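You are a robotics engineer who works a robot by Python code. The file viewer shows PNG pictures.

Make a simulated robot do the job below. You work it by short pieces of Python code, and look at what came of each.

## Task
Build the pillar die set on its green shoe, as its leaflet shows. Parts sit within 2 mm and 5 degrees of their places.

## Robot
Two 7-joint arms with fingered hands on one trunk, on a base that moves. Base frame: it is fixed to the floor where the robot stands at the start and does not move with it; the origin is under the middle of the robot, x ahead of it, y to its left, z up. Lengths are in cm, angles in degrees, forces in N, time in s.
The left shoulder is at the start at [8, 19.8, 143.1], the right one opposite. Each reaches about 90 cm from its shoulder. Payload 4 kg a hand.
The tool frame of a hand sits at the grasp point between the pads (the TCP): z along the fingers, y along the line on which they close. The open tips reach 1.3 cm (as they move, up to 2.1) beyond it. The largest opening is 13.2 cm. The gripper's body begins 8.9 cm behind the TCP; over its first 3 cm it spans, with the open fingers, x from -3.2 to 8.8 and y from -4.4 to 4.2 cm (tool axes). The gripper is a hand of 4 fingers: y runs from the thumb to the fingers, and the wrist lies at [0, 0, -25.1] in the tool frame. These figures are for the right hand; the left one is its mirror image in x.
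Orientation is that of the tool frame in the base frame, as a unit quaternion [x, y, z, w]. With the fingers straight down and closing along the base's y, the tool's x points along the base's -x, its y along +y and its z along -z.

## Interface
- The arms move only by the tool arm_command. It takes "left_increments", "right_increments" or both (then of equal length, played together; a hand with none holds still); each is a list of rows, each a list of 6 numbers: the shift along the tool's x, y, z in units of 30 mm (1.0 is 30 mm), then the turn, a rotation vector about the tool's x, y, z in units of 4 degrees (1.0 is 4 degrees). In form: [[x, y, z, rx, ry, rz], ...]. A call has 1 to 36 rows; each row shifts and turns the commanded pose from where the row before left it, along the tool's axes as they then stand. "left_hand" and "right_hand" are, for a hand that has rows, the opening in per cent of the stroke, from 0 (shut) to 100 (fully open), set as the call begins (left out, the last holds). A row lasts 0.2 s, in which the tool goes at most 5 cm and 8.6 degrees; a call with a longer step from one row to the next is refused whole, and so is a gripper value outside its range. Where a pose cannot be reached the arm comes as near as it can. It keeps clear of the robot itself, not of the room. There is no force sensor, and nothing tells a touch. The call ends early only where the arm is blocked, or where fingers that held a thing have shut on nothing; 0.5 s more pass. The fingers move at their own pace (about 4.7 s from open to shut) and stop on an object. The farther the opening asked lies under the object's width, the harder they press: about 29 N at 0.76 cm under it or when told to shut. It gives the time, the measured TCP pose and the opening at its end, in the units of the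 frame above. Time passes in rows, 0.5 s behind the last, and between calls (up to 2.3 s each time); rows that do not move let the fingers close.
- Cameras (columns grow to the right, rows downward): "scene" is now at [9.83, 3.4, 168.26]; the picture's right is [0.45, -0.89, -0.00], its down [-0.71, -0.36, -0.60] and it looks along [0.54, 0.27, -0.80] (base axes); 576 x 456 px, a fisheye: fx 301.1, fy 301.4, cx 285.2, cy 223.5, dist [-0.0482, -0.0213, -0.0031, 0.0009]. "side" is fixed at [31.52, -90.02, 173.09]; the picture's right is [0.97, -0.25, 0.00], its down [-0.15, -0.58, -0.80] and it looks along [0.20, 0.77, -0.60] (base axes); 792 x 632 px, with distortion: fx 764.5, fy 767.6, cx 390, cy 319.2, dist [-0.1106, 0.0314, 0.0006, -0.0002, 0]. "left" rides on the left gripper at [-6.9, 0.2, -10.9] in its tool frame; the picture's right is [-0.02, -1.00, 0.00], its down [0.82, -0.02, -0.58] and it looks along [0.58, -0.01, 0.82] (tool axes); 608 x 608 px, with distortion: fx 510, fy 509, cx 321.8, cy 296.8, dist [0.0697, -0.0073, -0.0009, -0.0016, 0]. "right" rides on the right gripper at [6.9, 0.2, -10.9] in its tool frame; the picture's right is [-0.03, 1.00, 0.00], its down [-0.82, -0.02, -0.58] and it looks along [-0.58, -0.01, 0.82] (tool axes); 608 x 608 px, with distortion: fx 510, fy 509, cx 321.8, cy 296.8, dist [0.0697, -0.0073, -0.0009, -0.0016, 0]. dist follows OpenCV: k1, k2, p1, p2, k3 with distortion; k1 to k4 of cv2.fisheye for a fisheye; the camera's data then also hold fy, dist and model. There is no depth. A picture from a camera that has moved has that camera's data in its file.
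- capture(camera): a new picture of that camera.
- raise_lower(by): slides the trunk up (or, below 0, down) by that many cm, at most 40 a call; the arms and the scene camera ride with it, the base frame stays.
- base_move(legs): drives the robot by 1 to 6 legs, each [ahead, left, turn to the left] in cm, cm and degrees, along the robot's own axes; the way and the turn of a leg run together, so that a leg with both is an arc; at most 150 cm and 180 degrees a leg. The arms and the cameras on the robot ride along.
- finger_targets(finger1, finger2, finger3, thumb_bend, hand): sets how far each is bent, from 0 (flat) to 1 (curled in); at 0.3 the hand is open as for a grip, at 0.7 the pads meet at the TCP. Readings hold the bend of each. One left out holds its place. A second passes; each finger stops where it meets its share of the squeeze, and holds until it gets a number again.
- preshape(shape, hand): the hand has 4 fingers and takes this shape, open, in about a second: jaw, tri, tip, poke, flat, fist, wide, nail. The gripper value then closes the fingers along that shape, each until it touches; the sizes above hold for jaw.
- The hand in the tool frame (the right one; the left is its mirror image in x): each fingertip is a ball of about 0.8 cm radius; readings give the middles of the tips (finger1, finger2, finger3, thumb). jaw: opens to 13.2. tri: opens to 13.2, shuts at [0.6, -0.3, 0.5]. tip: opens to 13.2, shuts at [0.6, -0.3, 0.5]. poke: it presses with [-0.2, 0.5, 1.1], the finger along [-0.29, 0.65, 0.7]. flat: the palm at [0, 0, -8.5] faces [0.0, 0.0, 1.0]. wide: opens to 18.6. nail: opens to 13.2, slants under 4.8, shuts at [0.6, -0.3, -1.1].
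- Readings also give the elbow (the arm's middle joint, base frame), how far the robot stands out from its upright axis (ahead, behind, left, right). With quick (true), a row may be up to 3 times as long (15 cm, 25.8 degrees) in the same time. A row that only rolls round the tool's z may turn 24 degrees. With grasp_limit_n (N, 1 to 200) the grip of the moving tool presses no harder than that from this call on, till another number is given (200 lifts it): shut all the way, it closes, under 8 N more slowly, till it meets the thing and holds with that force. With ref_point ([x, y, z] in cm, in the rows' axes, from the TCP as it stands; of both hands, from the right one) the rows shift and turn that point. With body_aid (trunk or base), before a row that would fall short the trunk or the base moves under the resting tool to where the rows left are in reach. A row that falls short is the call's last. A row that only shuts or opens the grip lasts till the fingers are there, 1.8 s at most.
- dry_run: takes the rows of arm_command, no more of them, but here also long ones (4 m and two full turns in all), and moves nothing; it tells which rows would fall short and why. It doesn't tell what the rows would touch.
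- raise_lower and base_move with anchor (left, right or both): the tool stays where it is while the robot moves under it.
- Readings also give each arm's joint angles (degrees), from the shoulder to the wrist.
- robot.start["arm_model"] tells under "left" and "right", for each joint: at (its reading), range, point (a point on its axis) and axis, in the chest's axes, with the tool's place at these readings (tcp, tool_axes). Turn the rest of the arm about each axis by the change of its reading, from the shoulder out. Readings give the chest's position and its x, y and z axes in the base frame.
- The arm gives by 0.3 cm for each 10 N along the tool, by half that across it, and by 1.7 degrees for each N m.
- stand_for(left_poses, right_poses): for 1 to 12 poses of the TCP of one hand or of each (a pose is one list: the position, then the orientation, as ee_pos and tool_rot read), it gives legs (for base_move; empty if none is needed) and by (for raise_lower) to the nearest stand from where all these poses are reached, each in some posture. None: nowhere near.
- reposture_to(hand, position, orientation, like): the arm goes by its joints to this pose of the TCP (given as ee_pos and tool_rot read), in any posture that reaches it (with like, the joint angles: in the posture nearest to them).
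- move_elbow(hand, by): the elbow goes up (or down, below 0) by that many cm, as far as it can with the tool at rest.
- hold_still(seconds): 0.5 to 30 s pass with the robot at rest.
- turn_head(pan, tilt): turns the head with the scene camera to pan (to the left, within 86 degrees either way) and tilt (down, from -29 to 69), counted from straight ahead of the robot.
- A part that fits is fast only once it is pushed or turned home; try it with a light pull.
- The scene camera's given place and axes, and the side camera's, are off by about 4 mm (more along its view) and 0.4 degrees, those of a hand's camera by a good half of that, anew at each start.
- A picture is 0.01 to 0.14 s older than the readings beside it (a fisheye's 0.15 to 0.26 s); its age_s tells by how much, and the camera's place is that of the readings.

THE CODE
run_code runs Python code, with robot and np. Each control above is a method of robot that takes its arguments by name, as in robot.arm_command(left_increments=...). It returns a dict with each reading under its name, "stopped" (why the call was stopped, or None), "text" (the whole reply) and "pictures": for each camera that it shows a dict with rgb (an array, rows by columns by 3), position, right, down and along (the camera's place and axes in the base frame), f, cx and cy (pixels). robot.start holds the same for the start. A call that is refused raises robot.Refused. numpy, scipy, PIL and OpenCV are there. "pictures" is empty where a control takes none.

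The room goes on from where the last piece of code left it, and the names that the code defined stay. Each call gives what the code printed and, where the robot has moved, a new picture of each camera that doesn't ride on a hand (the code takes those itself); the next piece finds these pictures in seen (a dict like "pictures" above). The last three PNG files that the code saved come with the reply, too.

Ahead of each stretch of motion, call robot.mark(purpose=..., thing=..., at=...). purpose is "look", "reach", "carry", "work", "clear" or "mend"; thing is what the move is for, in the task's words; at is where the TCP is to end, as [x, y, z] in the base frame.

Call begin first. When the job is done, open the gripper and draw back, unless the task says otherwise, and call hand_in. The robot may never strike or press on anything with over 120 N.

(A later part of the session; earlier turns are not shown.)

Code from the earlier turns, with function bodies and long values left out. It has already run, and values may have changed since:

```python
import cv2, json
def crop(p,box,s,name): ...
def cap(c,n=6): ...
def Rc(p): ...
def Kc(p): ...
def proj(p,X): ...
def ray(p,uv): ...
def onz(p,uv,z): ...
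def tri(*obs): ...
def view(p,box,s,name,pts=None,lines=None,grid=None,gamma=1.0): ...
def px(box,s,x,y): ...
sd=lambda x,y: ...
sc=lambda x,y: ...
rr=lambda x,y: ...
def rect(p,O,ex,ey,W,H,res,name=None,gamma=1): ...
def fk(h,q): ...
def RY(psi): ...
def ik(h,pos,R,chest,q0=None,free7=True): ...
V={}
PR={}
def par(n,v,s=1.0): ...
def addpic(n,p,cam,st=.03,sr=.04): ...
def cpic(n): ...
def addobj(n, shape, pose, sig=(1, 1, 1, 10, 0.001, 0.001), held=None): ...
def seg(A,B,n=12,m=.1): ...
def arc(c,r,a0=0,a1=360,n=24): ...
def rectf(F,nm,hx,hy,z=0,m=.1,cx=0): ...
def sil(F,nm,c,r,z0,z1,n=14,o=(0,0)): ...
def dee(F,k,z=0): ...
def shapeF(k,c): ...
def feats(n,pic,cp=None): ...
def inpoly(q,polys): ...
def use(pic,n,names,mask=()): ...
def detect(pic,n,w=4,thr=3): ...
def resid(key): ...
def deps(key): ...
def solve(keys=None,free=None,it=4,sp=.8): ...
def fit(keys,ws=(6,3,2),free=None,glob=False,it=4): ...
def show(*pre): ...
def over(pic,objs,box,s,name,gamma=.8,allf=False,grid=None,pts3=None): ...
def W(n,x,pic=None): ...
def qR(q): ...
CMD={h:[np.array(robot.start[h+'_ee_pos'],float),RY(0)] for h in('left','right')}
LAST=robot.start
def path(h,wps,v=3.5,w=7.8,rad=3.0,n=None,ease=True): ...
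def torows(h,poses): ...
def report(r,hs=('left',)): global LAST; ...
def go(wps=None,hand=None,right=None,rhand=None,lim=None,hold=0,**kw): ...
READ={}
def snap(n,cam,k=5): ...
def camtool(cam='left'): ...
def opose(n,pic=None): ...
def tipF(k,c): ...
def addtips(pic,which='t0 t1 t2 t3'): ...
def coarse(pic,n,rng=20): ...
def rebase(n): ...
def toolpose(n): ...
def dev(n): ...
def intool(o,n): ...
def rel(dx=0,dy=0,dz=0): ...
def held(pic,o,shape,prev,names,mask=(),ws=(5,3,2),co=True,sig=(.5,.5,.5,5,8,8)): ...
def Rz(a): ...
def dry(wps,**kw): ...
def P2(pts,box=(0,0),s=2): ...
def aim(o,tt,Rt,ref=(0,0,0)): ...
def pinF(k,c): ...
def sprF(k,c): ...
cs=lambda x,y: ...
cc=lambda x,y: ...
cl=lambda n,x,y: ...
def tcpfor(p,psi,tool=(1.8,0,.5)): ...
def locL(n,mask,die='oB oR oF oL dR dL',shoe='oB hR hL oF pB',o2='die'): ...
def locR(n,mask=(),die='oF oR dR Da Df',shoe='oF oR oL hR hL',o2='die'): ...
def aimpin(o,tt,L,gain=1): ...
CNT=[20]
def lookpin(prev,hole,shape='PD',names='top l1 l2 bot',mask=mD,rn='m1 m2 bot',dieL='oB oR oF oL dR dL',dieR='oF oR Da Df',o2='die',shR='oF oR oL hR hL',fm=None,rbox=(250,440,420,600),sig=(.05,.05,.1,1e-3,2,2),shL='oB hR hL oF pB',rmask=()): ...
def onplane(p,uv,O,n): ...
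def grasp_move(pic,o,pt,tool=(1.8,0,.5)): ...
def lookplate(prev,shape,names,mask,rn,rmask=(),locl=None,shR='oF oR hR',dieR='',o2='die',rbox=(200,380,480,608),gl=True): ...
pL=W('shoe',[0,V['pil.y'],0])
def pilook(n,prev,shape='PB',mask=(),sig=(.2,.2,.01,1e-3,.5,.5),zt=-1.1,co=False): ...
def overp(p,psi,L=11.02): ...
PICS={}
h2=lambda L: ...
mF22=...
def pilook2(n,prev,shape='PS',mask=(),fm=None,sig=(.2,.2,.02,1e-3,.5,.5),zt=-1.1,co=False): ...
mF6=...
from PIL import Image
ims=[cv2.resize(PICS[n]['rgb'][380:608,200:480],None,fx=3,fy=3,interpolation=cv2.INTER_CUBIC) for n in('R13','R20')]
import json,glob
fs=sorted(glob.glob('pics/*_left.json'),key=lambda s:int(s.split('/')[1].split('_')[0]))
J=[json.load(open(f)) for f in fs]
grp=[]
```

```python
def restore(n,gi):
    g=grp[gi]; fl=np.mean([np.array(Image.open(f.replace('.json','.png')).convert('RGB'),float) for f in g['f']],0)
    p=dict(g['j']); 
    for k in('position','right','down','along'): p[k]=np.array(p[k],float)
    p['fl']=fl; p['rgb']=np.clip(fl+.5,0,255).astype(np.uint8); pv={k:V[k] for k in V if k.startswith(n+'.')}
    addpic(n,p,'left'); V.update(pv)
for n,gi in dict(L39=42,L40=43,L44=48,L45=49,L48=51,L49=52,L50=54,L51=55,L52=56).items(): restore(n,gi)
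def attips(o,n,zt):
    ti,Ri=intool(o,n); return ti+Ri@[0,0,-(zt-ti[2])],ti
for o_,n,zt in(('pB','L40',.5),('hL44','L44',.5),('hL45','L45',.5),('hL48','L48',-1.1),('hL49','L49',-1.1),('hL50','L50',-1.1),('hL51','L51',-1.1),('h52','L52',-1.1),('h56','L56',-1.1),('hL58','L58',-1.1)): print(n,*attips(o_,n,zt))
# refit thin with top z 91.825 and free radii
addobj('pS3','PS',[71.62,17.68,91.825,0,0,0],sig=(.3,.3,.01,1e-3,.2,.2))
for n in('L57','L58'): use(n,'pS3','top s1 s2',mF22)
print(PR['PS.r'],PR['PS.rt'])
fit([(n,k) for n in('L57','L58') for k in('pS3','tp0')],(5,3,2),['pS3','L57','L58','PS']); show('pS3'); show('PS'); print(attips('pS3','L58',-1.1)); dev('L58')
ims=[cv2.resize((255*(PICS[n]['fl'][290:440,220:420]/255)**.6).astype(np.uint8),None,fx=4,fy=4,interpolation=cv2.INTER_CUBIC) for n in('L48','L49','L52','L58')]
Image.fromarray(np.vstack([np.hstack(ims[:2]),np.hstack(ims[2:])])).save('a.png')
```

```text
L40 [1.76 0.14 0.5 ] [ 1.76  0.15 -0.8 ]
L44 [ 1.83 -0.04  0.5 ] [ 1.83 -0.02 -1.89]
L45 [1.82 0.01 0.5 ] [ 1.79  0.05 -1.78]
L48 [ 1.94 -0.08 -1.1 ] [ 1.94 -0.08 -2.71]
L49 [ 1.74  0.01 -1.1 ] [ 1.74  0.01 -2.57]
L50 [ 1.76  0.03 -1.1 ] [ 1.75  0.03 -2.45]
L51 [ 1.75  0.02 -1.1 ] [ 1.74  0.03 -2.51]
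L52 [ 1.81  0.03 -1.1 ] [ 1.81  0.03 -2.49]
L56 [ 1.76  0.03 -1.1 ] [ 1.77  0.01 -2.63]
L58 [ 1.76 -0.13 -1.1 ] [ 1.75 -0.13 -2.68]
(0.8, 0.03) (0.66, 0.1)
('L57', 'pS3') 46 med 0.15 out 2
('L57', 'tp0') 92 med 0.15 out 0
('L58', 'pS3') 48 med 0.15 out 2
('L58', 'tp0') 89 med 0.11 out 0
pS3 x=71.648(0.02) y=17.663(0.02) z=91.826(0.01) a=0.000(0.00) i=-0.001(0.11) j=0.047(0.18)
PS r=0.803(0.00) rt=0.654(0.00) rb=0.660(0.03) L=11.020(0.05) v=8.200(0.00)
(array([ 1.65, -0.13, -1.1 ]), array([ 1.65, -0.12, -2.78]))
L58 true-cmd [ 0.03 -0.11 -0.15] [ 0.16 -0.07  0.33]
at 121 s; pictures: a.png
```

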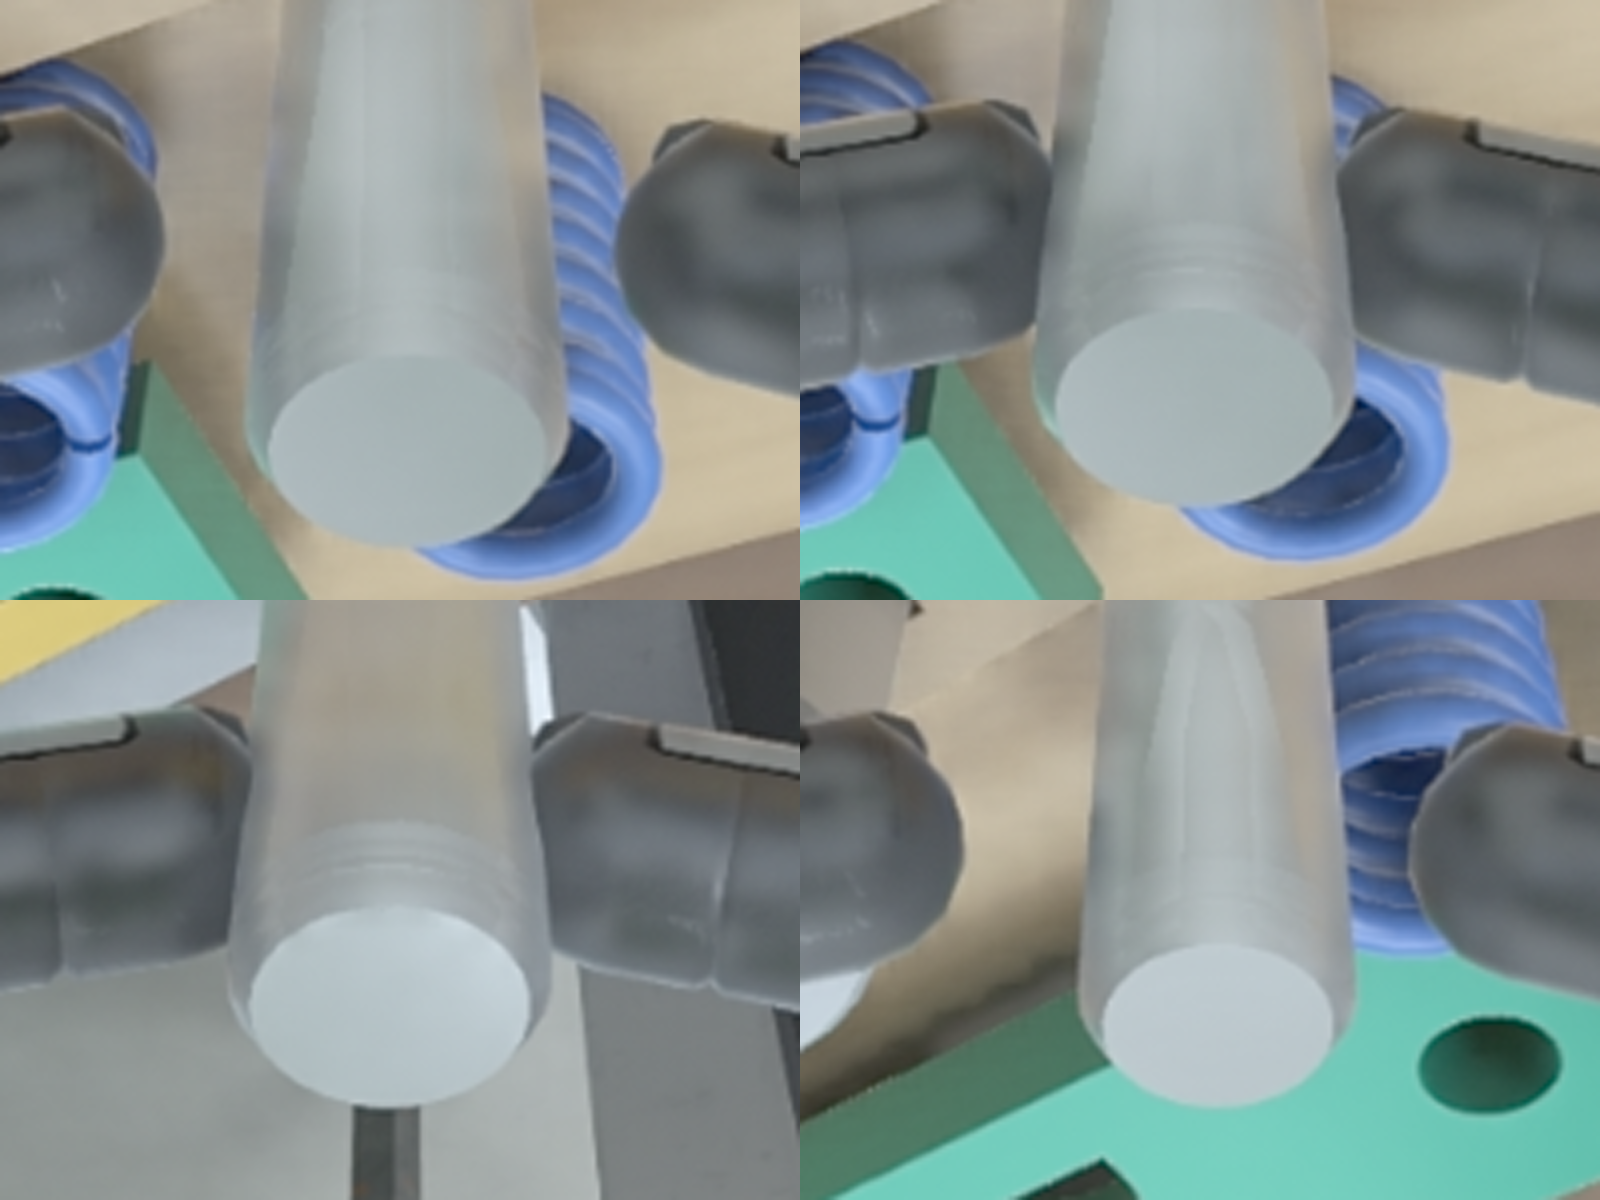

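```python
w=grasp_move('L59','pS3',(0,0,-1.5),(1.85,0.03,-1.1))
robot.mark(purpose='mend',thing='thin pillar',at=list(w[0]))
print(w[0]-CMD['left'][0])
r=go([w],hand=19,v=.3,hold=2)
e=pilook2('L60','pS3',mask=mF6[:4],fm=mF6,sig=(.2,.2,.005,1e-3,.5,.5),co=True); CNT[0]=60
```

```text
[ 0.24 -0.04 -0.57]
rows 5
left t 122.5 pos [73.2  16.61 89.34] meas-cmd [-0.11 -0.32 -0.09] rot [ 0.11 -0.03  0.2 ] gap 2.33 stop None
   q [-3.4, 17.2, 36.4, 43.2, 40.4, -119.2, 104.1] chest [14.03, -0.08, 137.6] tips [[-1.81, 1.95, -1.0], [1.76, 2.06, -1.13], [1.79, -1.94, -1.09], [-1.8, -1.97, -1.12]]
L60 cam in tool [ -6.91   0.32 -10.86] [-0.0252 -0.9997 -0.0013  0.8168 -0.0198 -0.5765  0.5763 -0.0156  0.8171]
('L60', 'tp0') 89 med 0.14 out 0
L60 true-cmd [-0.04 -0.24 -0.17] [ 0.14 -0.1   0.34]
shift L60 hL60 [1 1]
('L60', 'hL60') 40 med 0.15 out 0
hL60 x=71.630(0.01) y=17.676(0.01) z=91.825(0.00) a=0.000(0.00) i=-0.010(0.21) j=0.088(0.35)
top in tool [ 1.91  0.05 -2.57] at tips [ 1.91  0.05 -1.1 ]
at 123 s; pictures: scene, side, a.png
```

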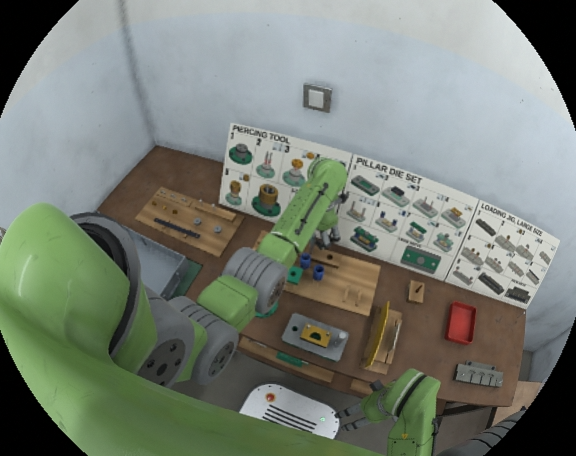

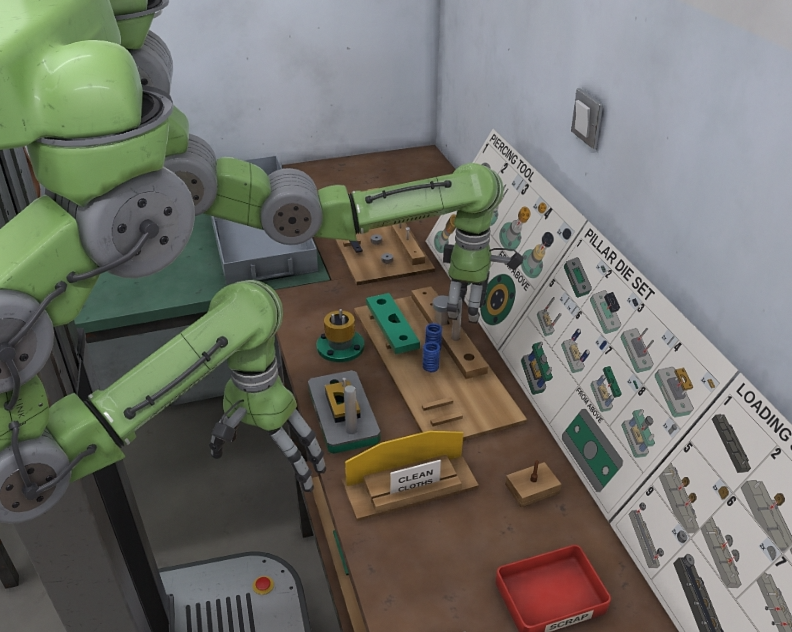

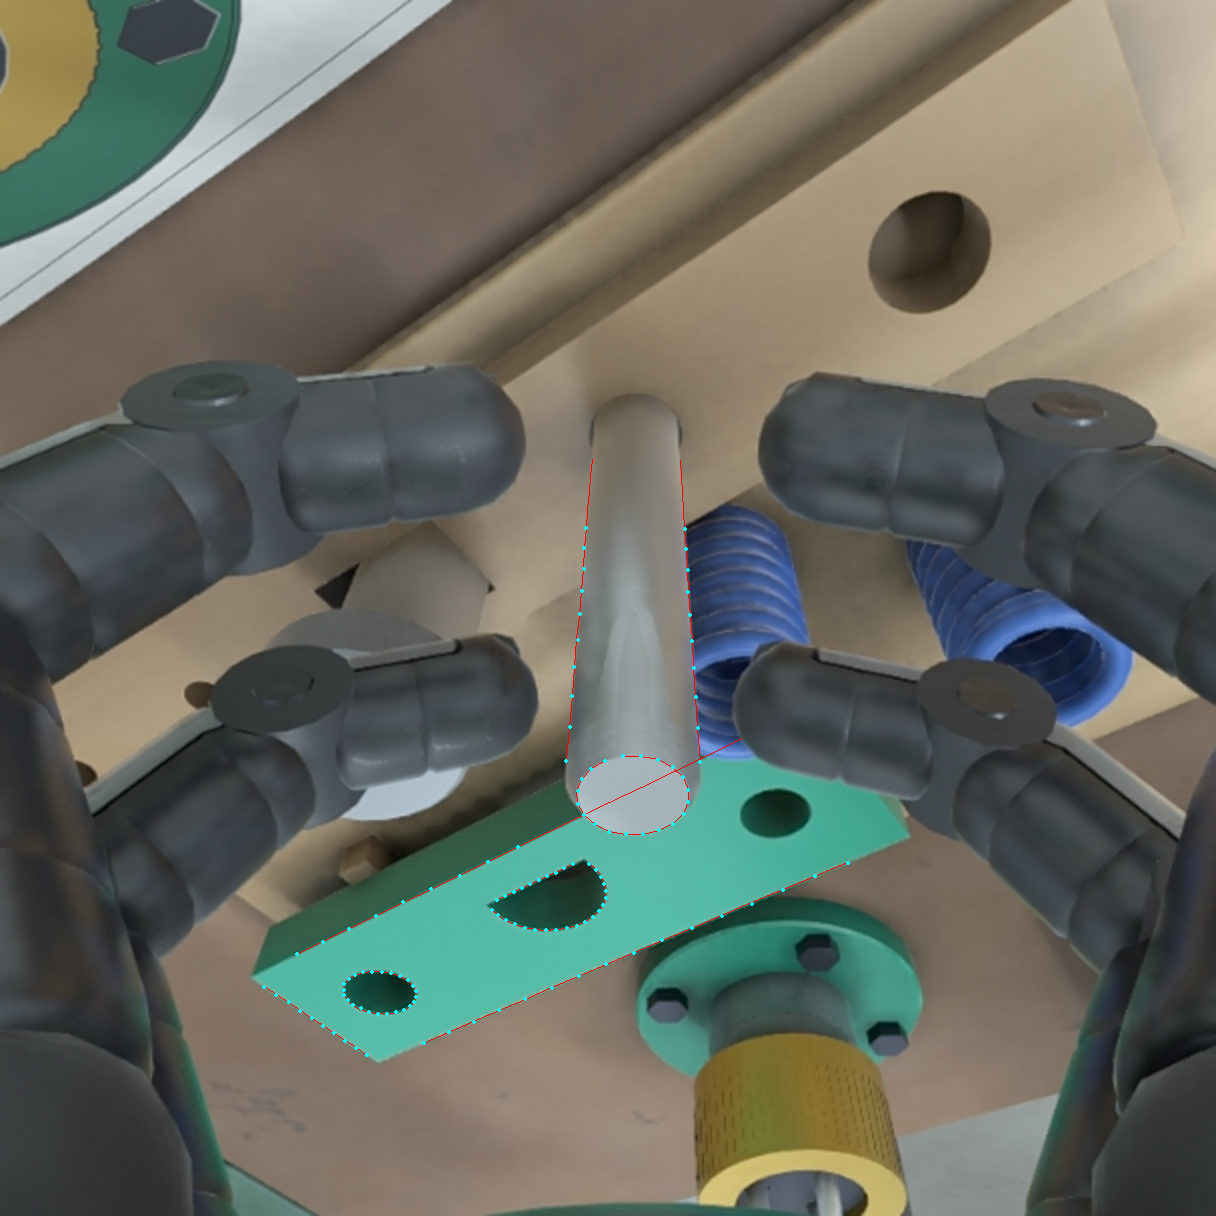

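```python
robot.mark(purpose='reach',thing='thin pillar',at=list(rel(-.05,.03,0)[0]))
r=go([rel(-.05,.03,0)],hand=11.5,lim=24,hold=1)
e=pilook2('L61','hL60',mask=mF6[:4],fm=mF6,sig=(.2,.2,.005,1e-3,.5,.5),co=True); CNT[0]=61
```

```text
rows 2
left t 123.8 pos [73.16 16.67 89.31] meas-cmd [-0.1  -0.29 -0.12] rot [ 0.08 -0.14  0.34] gap 1.45 stop None
   q [-3.3, 17.1, 36.4, 43.3, 40.4, -119.1, 104.1] chest [14.02, -0.08, 137.6] tips [[-1.78, 1.49, -1.13], [1.83, 1.61, -1.03], [1.8, -1.58, -1.1], [-1.76, -1.5, -1.14]]
L61 cam in tool [ -6.83   0.19 -10.84] [-0.0221 -0.9998 -0.0029  0.8154 -0.0164 -0.5787  0.5785 -0.0151  0.8156]
('L61', 'tp0') 89 med 0.16 out 0
L61 true-cmd [-0.07 -0.24 -0.25] [ 0.14 -0.09  0.27]
shift L61 hL61 [1 1]
('L61', 'hL61') 40 med 0.15 out 1
hL61 x=71.612(0.01) y=17.656(0.01) z=91.825(0.00) a=0.000(0.00) i=0.037(0.21) j=0.047(0.34)
top in tool [ 1.83  0.04 -2.65] at tips [ 1.83  0.04 -1.1 ]
at 124 s; pictures: scene, side, a.png
```

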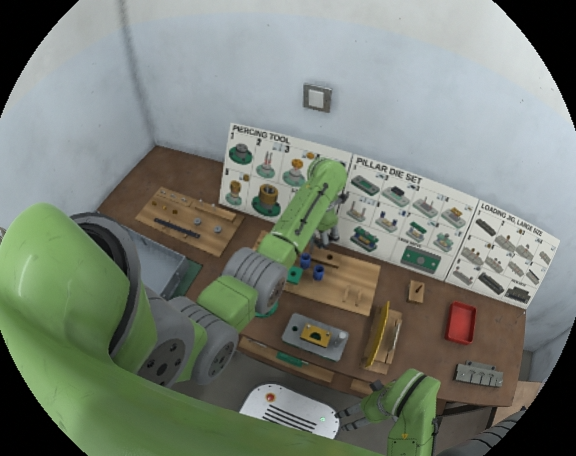

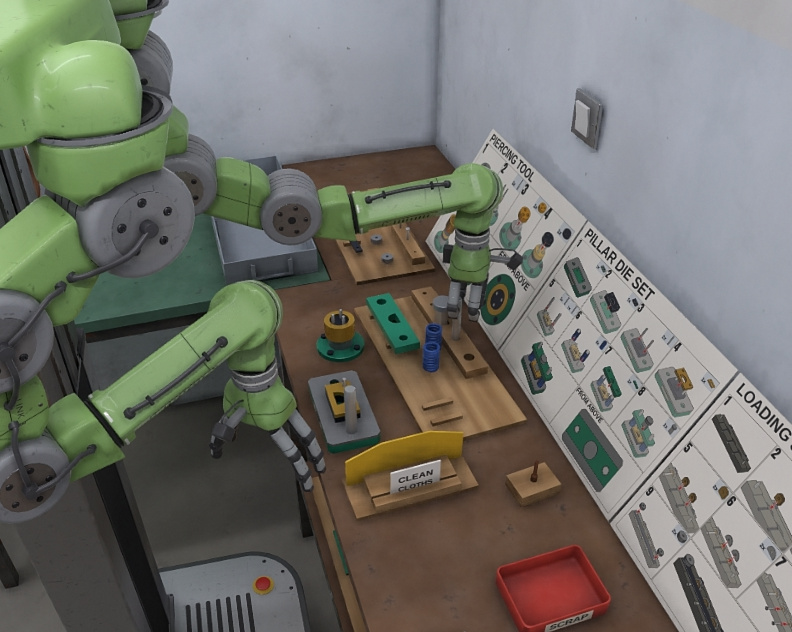

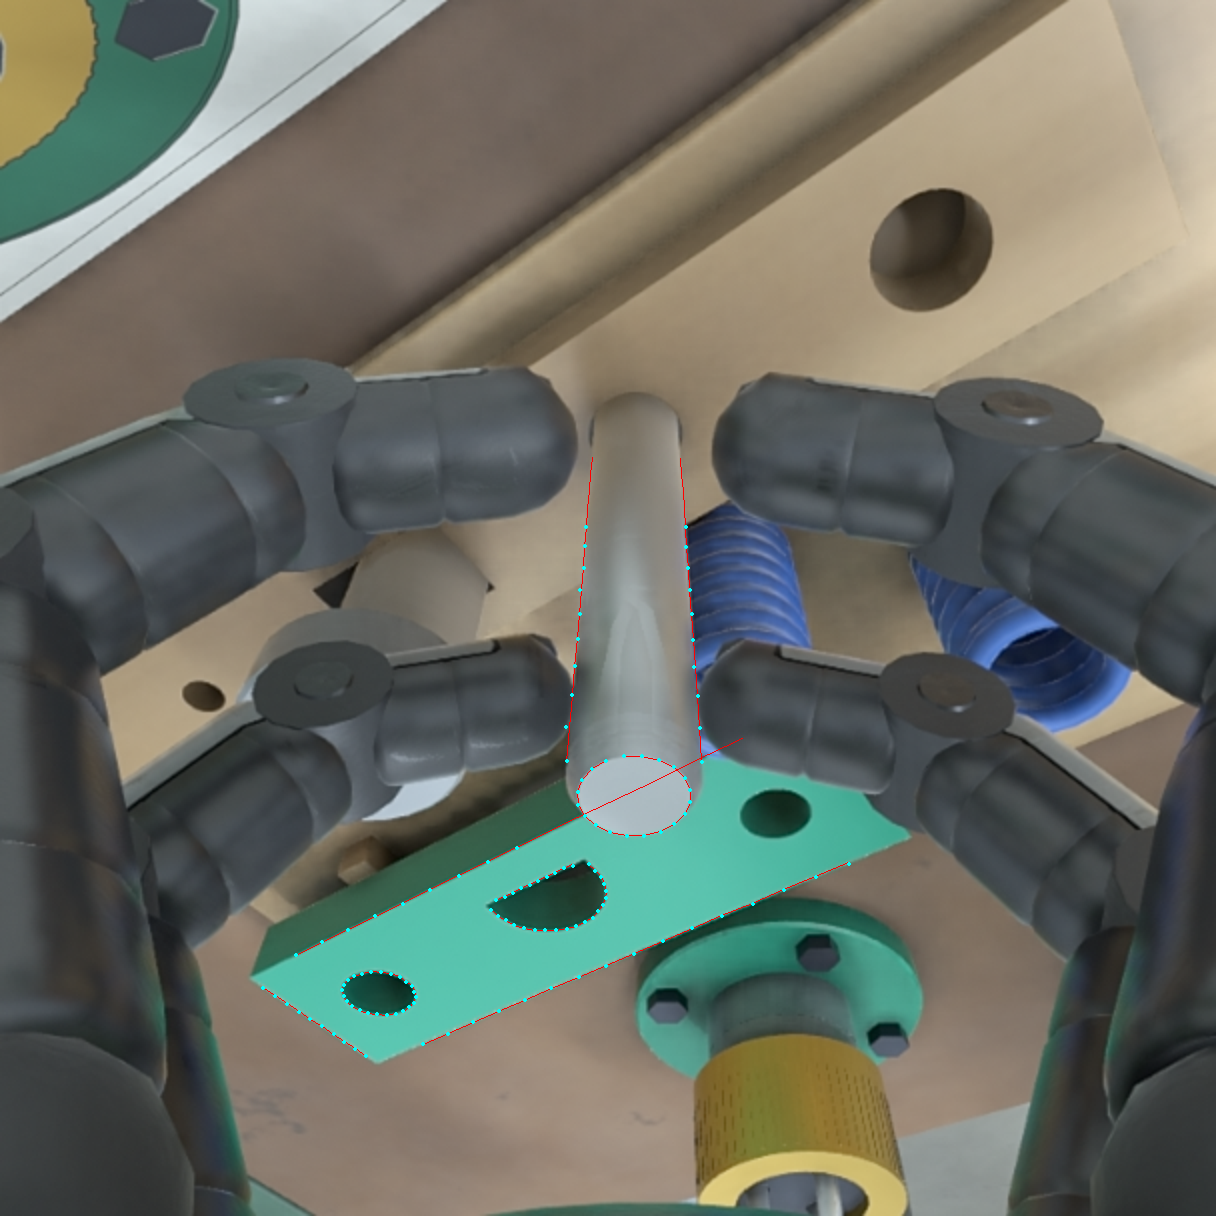

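```python
r=go([],hand=6,lim=24,hold=5)
e=pilook2('L62','hL61',mask=mF6[:4]+[[(270,315),(370,315),(370,374),(270,374)]],fm=mF6,sig=(.2,.2,.03,1e-3,1,1),co=True); CNT[0]=62
```

```text
rows 6
left t 126.1 pos [73.16 16.66 89.36] meas-cmd [-0.1  -0.3  -0.07] rot [ 0.08 -0.14  0.34] gap 0.83 stop None
   q [-3.3, 17.1, 36.4, 43.2, 40.4, -119.2, 104.1] chest [13.93, -0.01, 137.66] tips [[-1.86, 1.19, -1.11], [1.85, 1.36, -0.99], [1.79, -1.4, -0.97], [-1.8, -1.12, -1.04]]
L62 cam in tool [ -6.84   0.19 -10.84] [-0.0221 -0.9998 -0.0027  0.8149 -0.0165 -0.5794  0.5792 -0.015   0.815 ]
('L62', 'tp0') 89 med 0.17 out 0
L62 true-cmd [-0.07 -0.25 -0.2 ] [ 0.17 -0.05  0.28]
shift L62 hL62 [1 1]
('L62', 'hL62') 30 med 0.14 out 1
hL62 x=71.607(0.02) y=17.659(0.01) z=91.818(0.03) a=0.000(0.00) i=-0.189(0.30) j=0.046(0.49)
top in tool [ 1.84  0.05 -2.59] at tips [ 1.84  0.04 -1.1 ]
at 126 s; pictures: scene, side, a.png
```

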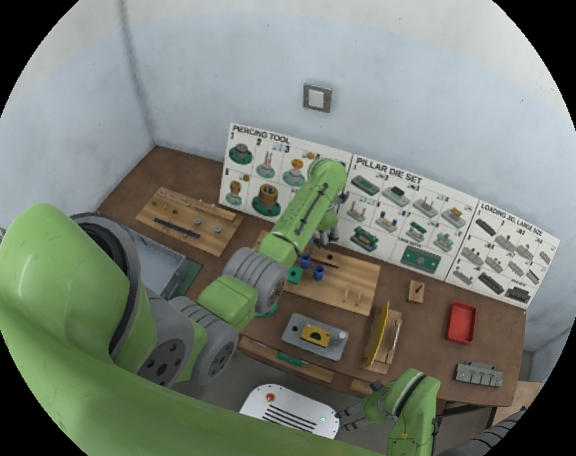

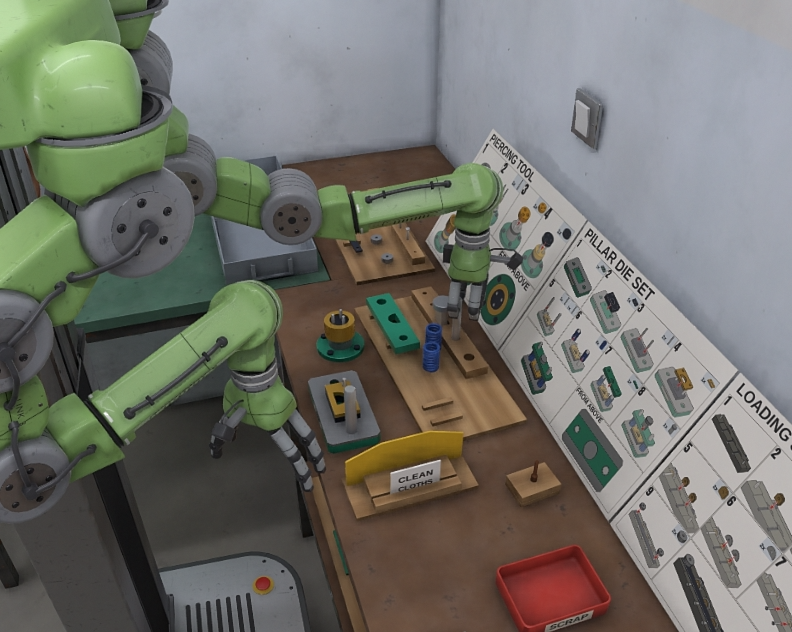

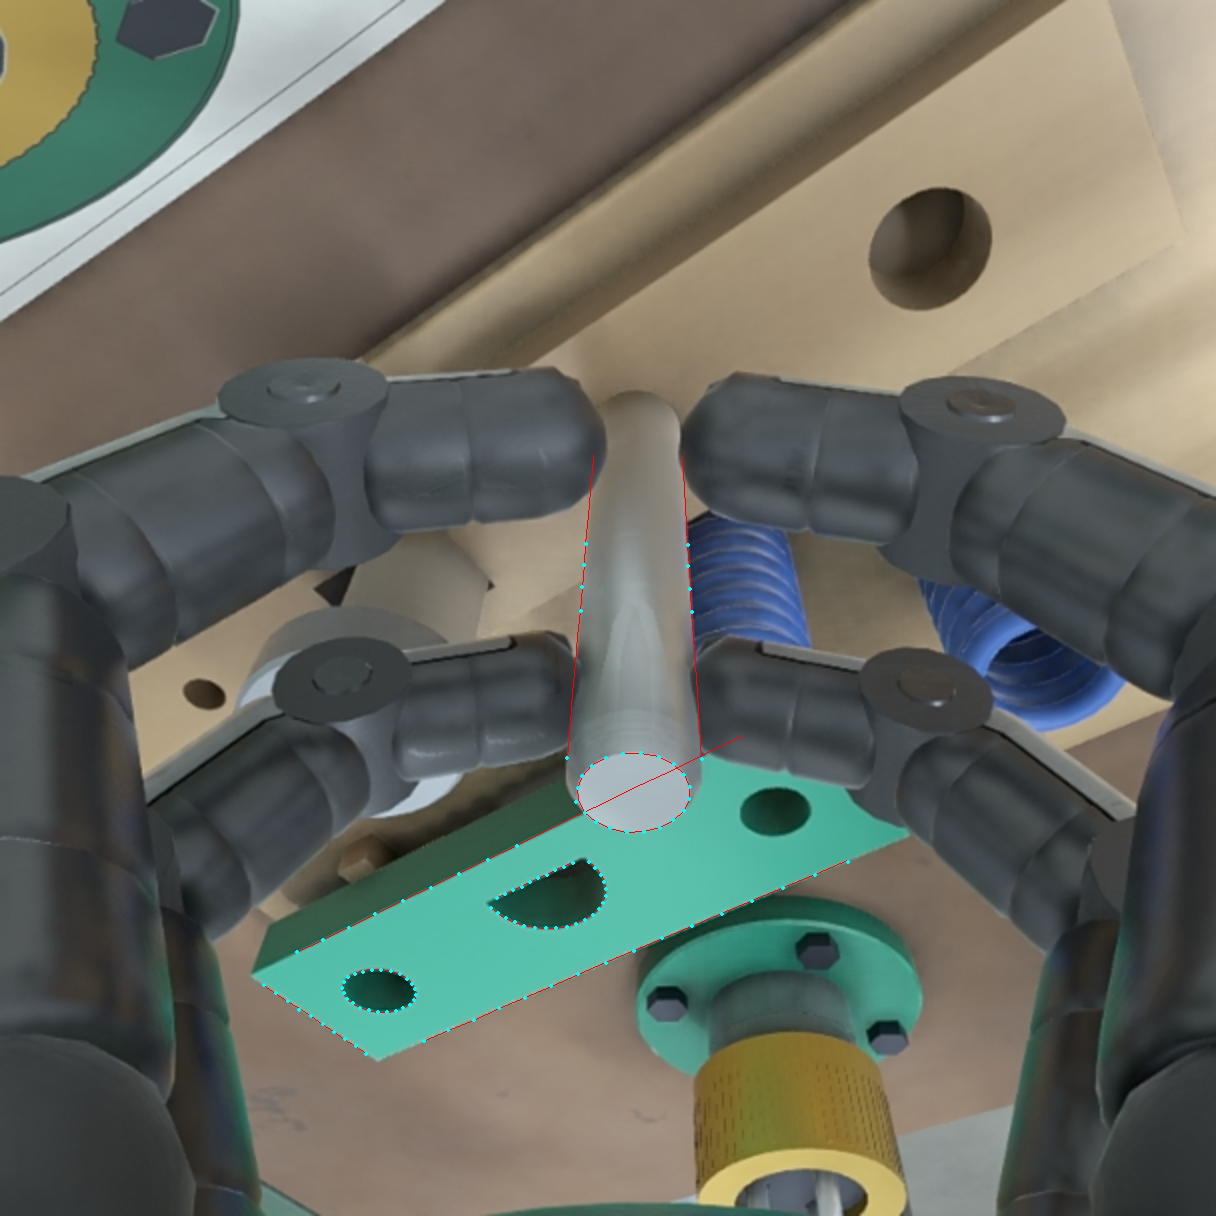

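```python
robot.mark(purpose='carry',thing='thin pillar',at=list(tcpfor([pL[0],pL[1],91.22],-30,(1.83,0,-2.55))))
r=go([rel(0,0,1.0)],v=.25)
V['hL62.z']+=.9
mH=mF6[:4]+[[(270,315),(370,315),(370,370),(270,370)]]
e=pilook2('L63','hL62',mask=mH,fm=mF6,sig=(.3,.3,.5,1e-3,1,1),co=True); CNT[0]=63; V['hL62.z']-=.9
```

```text
rows 4
left t 127.2 pos [73.18 16.64 90.26] meas-cmd [-0.08 -0.32 -0.17] rot [ 0.08 -0.14  0.34] gap 0.83 stop None
   q [-3.4, 16.4, 38.2, 43.5, 41.5, -121.1, 105.2] chest [13.98, 0.01, 137.66] tips [[-1.86, 1.19, -1.11], [1.81, 1.27, -0.92], [1.8, -1.28, -0.97], [-1.8, -1.12, -1.04]]
L63 cam in tool [ -6.81   0.2  -10.85] [-0.0242 -0.9997 -0.0011  0.8172 -0.0191 -0.5761  0.5759 -0.0149  0.8174]
('L63', 'tp0') 79 med 0.14 out 0
L63 true-cmd [-0.08 -0.23 -0.26] [ 0.12 -0.27  0.36]
shift L63 hL63 [0 2]
('L63', 'hL63') 30 med 0.12 out 0
hL63 x=71.573(0.05) y=17.676(0.03) z=92.690(0.05) a=0.000(0.00) i=-0.058(0.30) j=-0.011(0.50)
top in tool [ 1.86  0.04 -2.53] at tips [ 1.86  0.03 -1.1 ]
at 127 s; pictures: scene, side, a.png
```

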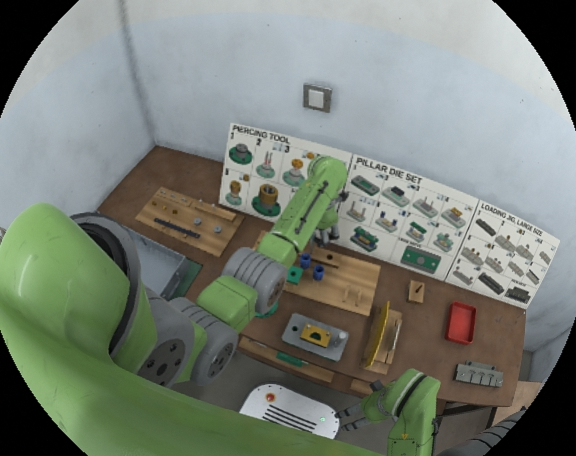

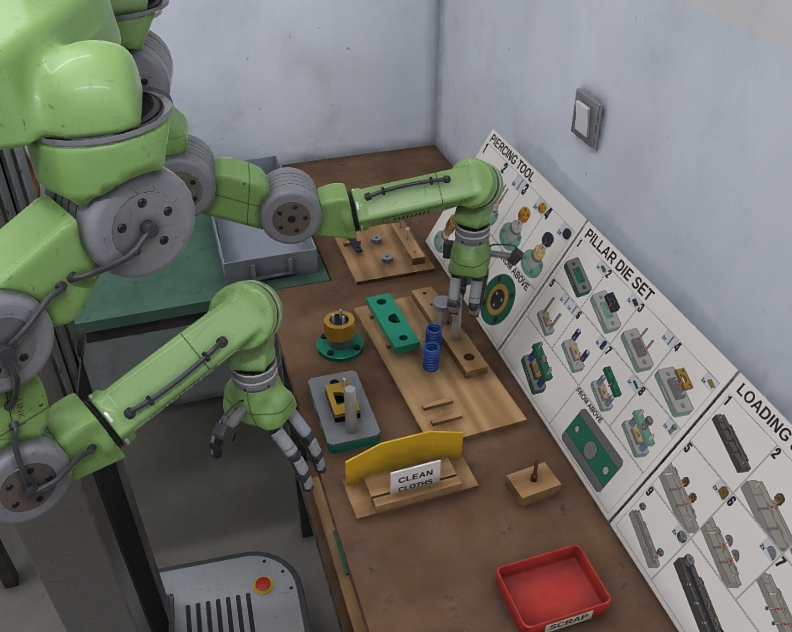

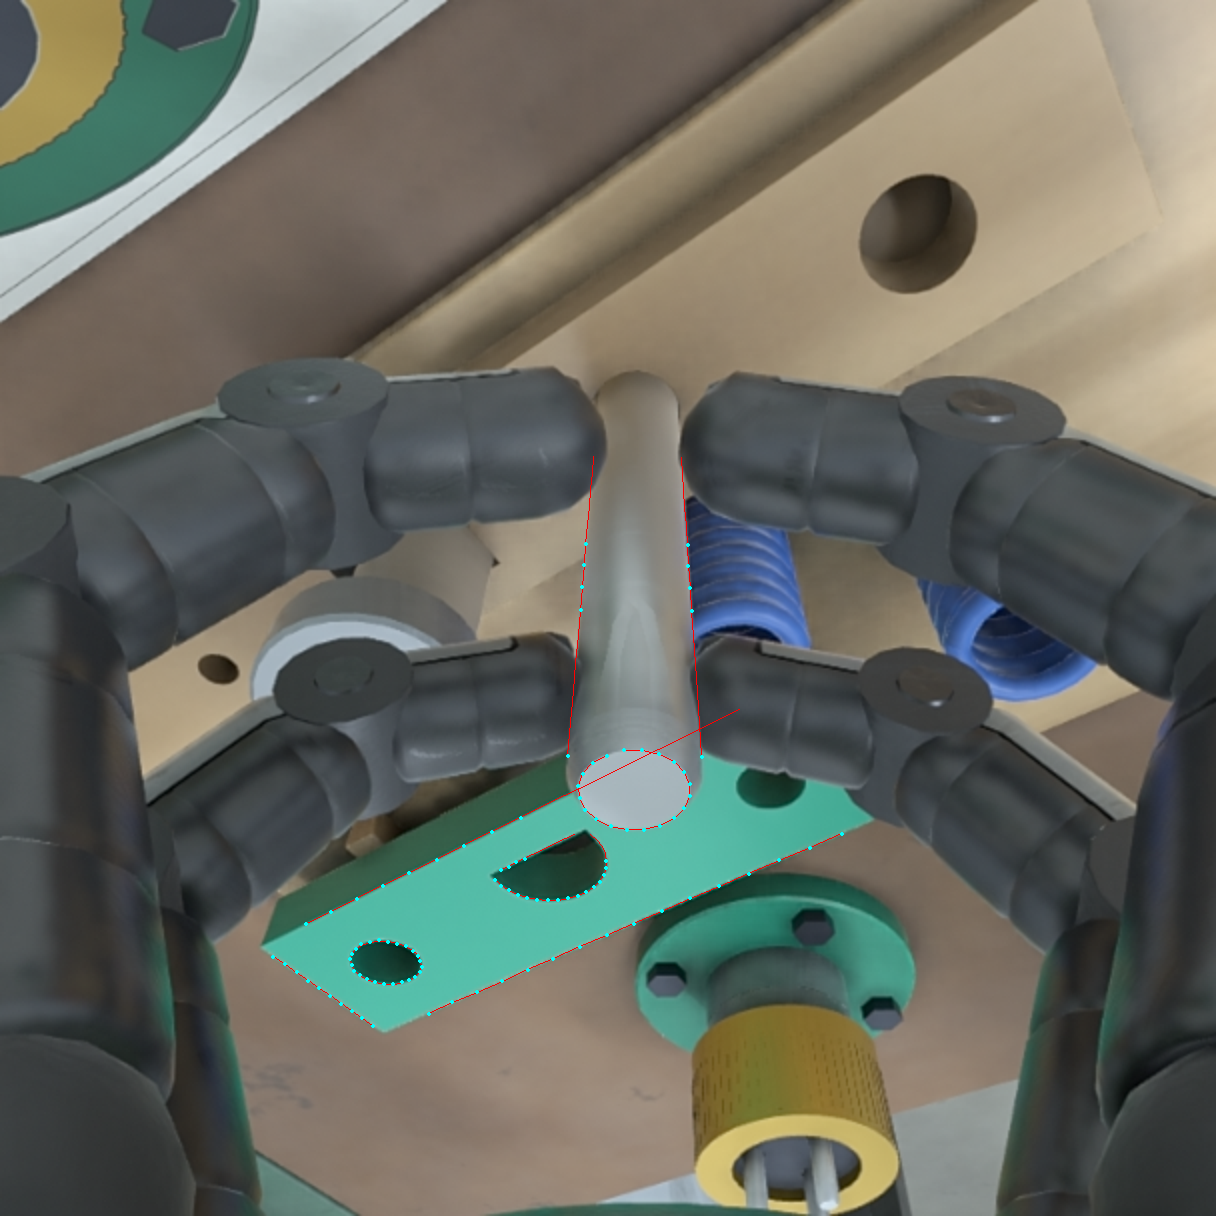

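```python
tl=(1.85,0.03,-2.53); off=np.array([.12,.3,.15])
wp=[rel(0,0,5.6),overp([63,15.6,87.2],-30),overp([pL[0],pL[1],86],-30),overp([pL[0],pL[1],82.65],-30)]
print(len(path('left',wp,v=1.5,rad=1.8))); dry(wp,v=1.5,rad=1.8)
r=go(wp,v=1.5,rad=1.8)
snap('L64','left'); snap('R64','right'); CNT[0]=64
over('L64',['shoe','str','plR'],(0,0,608,608),2,'a.png',allf=True); over('R64',['shoe'],(200,380,480,608),4,'b.png',allf=True)
```

```text
24
rows 24
left t 132.5 pos [48.41 10.66 91.21] meas-cmd [-0.18 -0.35 -0.08] rot [ 0.08 -0.14  0.34] gap 0.83 stop None
   q [-18.6, -45.3, 67.3, 83.7, 49.5, -133.8, 128.5] chest [13.84, -0.01, 137.59] tips [[-1.86, 1.19, -1.11], [1.78, 1.25, -1.11], [1.78, -1.31, -1.12], [-1.8, -1.12, -1.04]]
L64 cam in tool [ -6.81   0.28 -10.96] [-0.0244 -0.9997 -0.0025  0.8168 -0.0185 -0.5766  0.5764 -0.0161  0.817 ]
R64 cam in tool [  6.83   0.34 -10.98] [-0.0269  0.9996  0.0026 -0.816  -0.0204 -0.5778 -0.5775 -0.0177  0.8162]
at 132 s; pictures: scene, side, a.png, b.png
```

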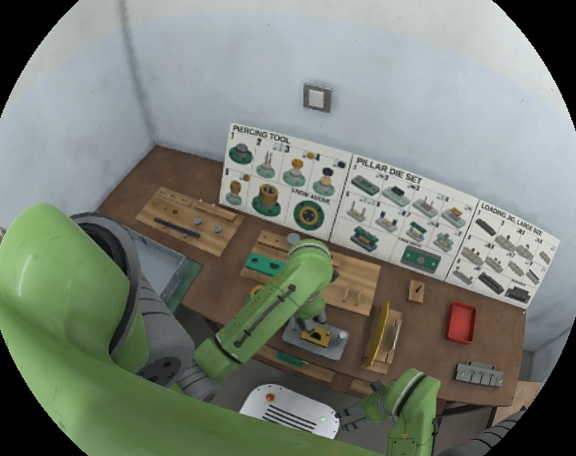

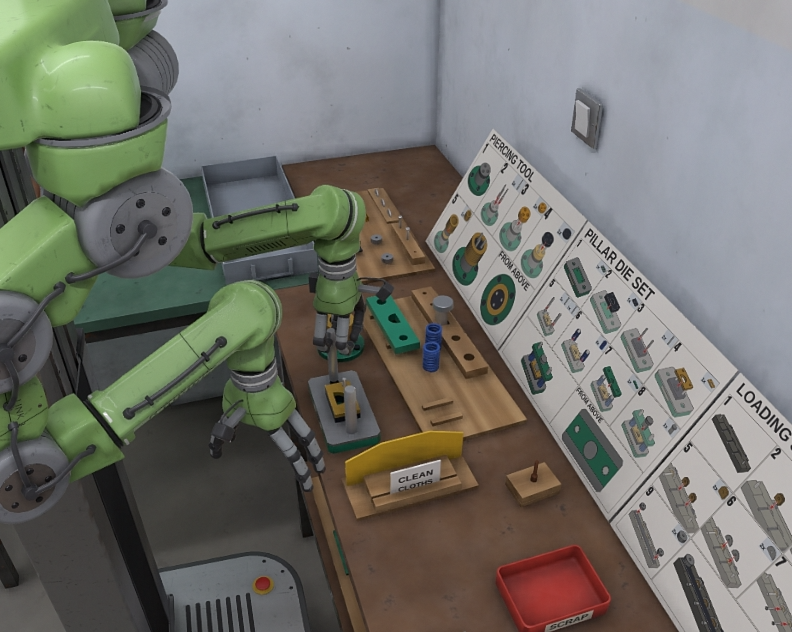

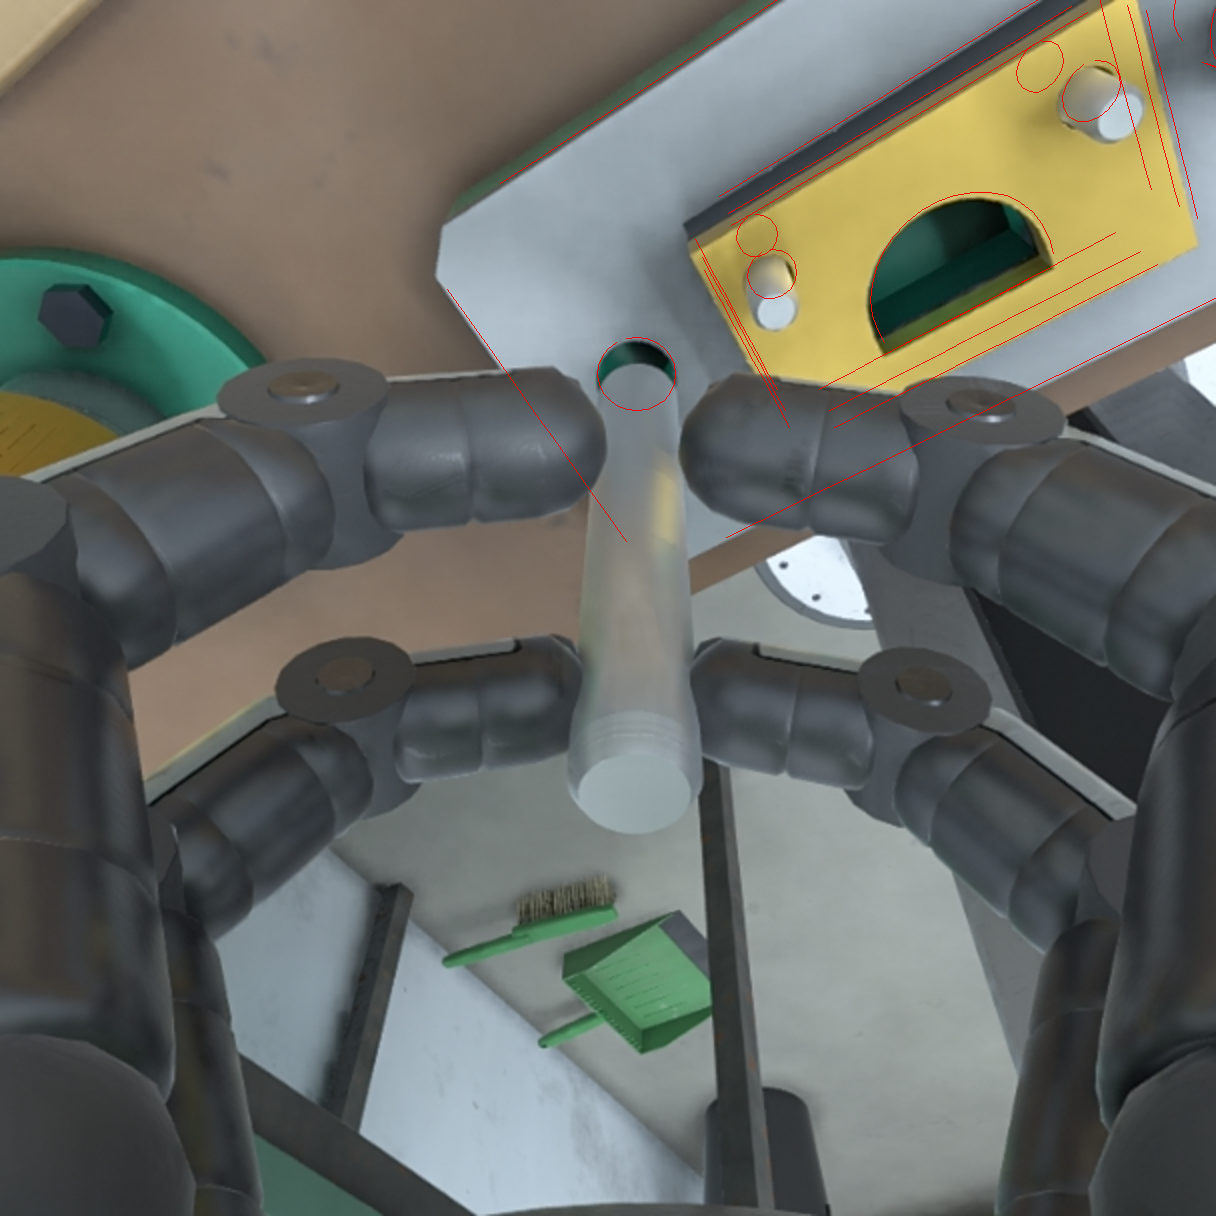

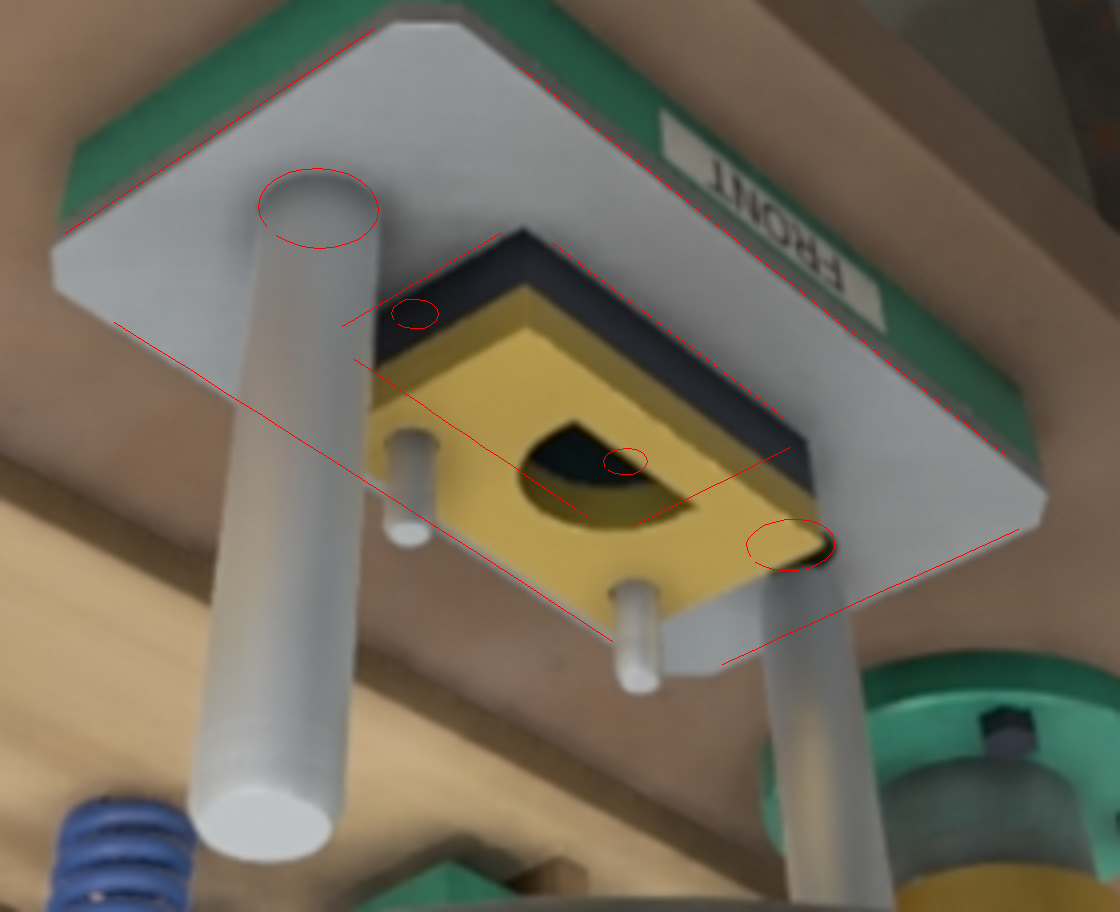

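```python
V['PS.rb']=.654
def lookthin(prev,n=None,ins=False,hl=True):
    if n is None:
        CNT[0]+=1; n=CNT[0]; snap(f'L{n}','left'); snap(f'R{n}','right')
    l,r_,o=f'L{n}',f'R{n}',f'h{n}'
    kl=locL(l,mF6+[[(285,183),(350,183),(360,420),(280,420)]],'oB oR oF oL Da Df','oB oL oF'+(' hL' if hl else ''),'str')
    locR(r_,[[(385,515),(418,515),(418,608),(385,608)],[(240,420),(300,420),(300,608),(240,608)]],'Da Df oF oR','oF oR oL','str')
    held(l,o,'PS',prev,'top s1 s2'+('' if ins else ' bot'),[[(270,315),(370,315),(370,372),(270,372)],[(225,175),(290,185),(306,208),(306,260),(225,265)],[(355,185),(425,185),(425,265),(337,260),(337,210)]],sig=(.05,.05,.1,1e-3,3,3),co=False,ws=(5,3,2))
    use(r_,o,'m1 m2',[[(370,480),(430,480),(430,527),(370,527)]]); fit(kl+[(l,o),(r_,o)],(3,2),[o,l]); show(o); dev(l)
    print('tip-hole',W(o,[0,0,-11.02])-pL,'top-hole',W(o,[0,0,0])-pL)
    over(l,[o,'str','shoe'],(200,80,560,430),3,'a.png'); over(r_,['shoe',o],(330,470,470,608),6,'b.png'); return o
o=lookthin('hL63',64)
```

```text
('L64', 'shoe') 22 med 0.27 out 0
('L64', 'str') 71 med 0.16 out 1
('R64', 'shoe') 31 med 0.14 out 0
('R64', 'str') 52 med 0.26 out 0
('L64', 'h64') 42 med 0.16 out 5
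h64 x=46.843(0.03) y=11.655(0.02) z=93.855(0.03) a=-0.020(0.00) i=-0.334(0.11) j=-0.392(0.13)
in tool [ 1.87  0.04 -2.59]
('L64', 'shoe') 22 med 0.26 out 0
('L64', 'str') 71 med 0.14 out 1
('L64', 'h64') 42 med 0.16 out 6
('R64', 'h64') 25 med 0.29 out 0
h64 x=46.795(0.02) y=11.680(0.02) z=93.796(0.03) a=-0.020(0.00) i=-0.340(0.14) j=-0.395(0.14)
L64 true-cmd [-0.14 -0.31 -0.02] [ 0.03 -0.2   0.37]
tip-hole [-0.01 -0.05  0.81] top-hole [-0.09  0.02 11.83]
at 132 s; pictures: a.png, b.png
```

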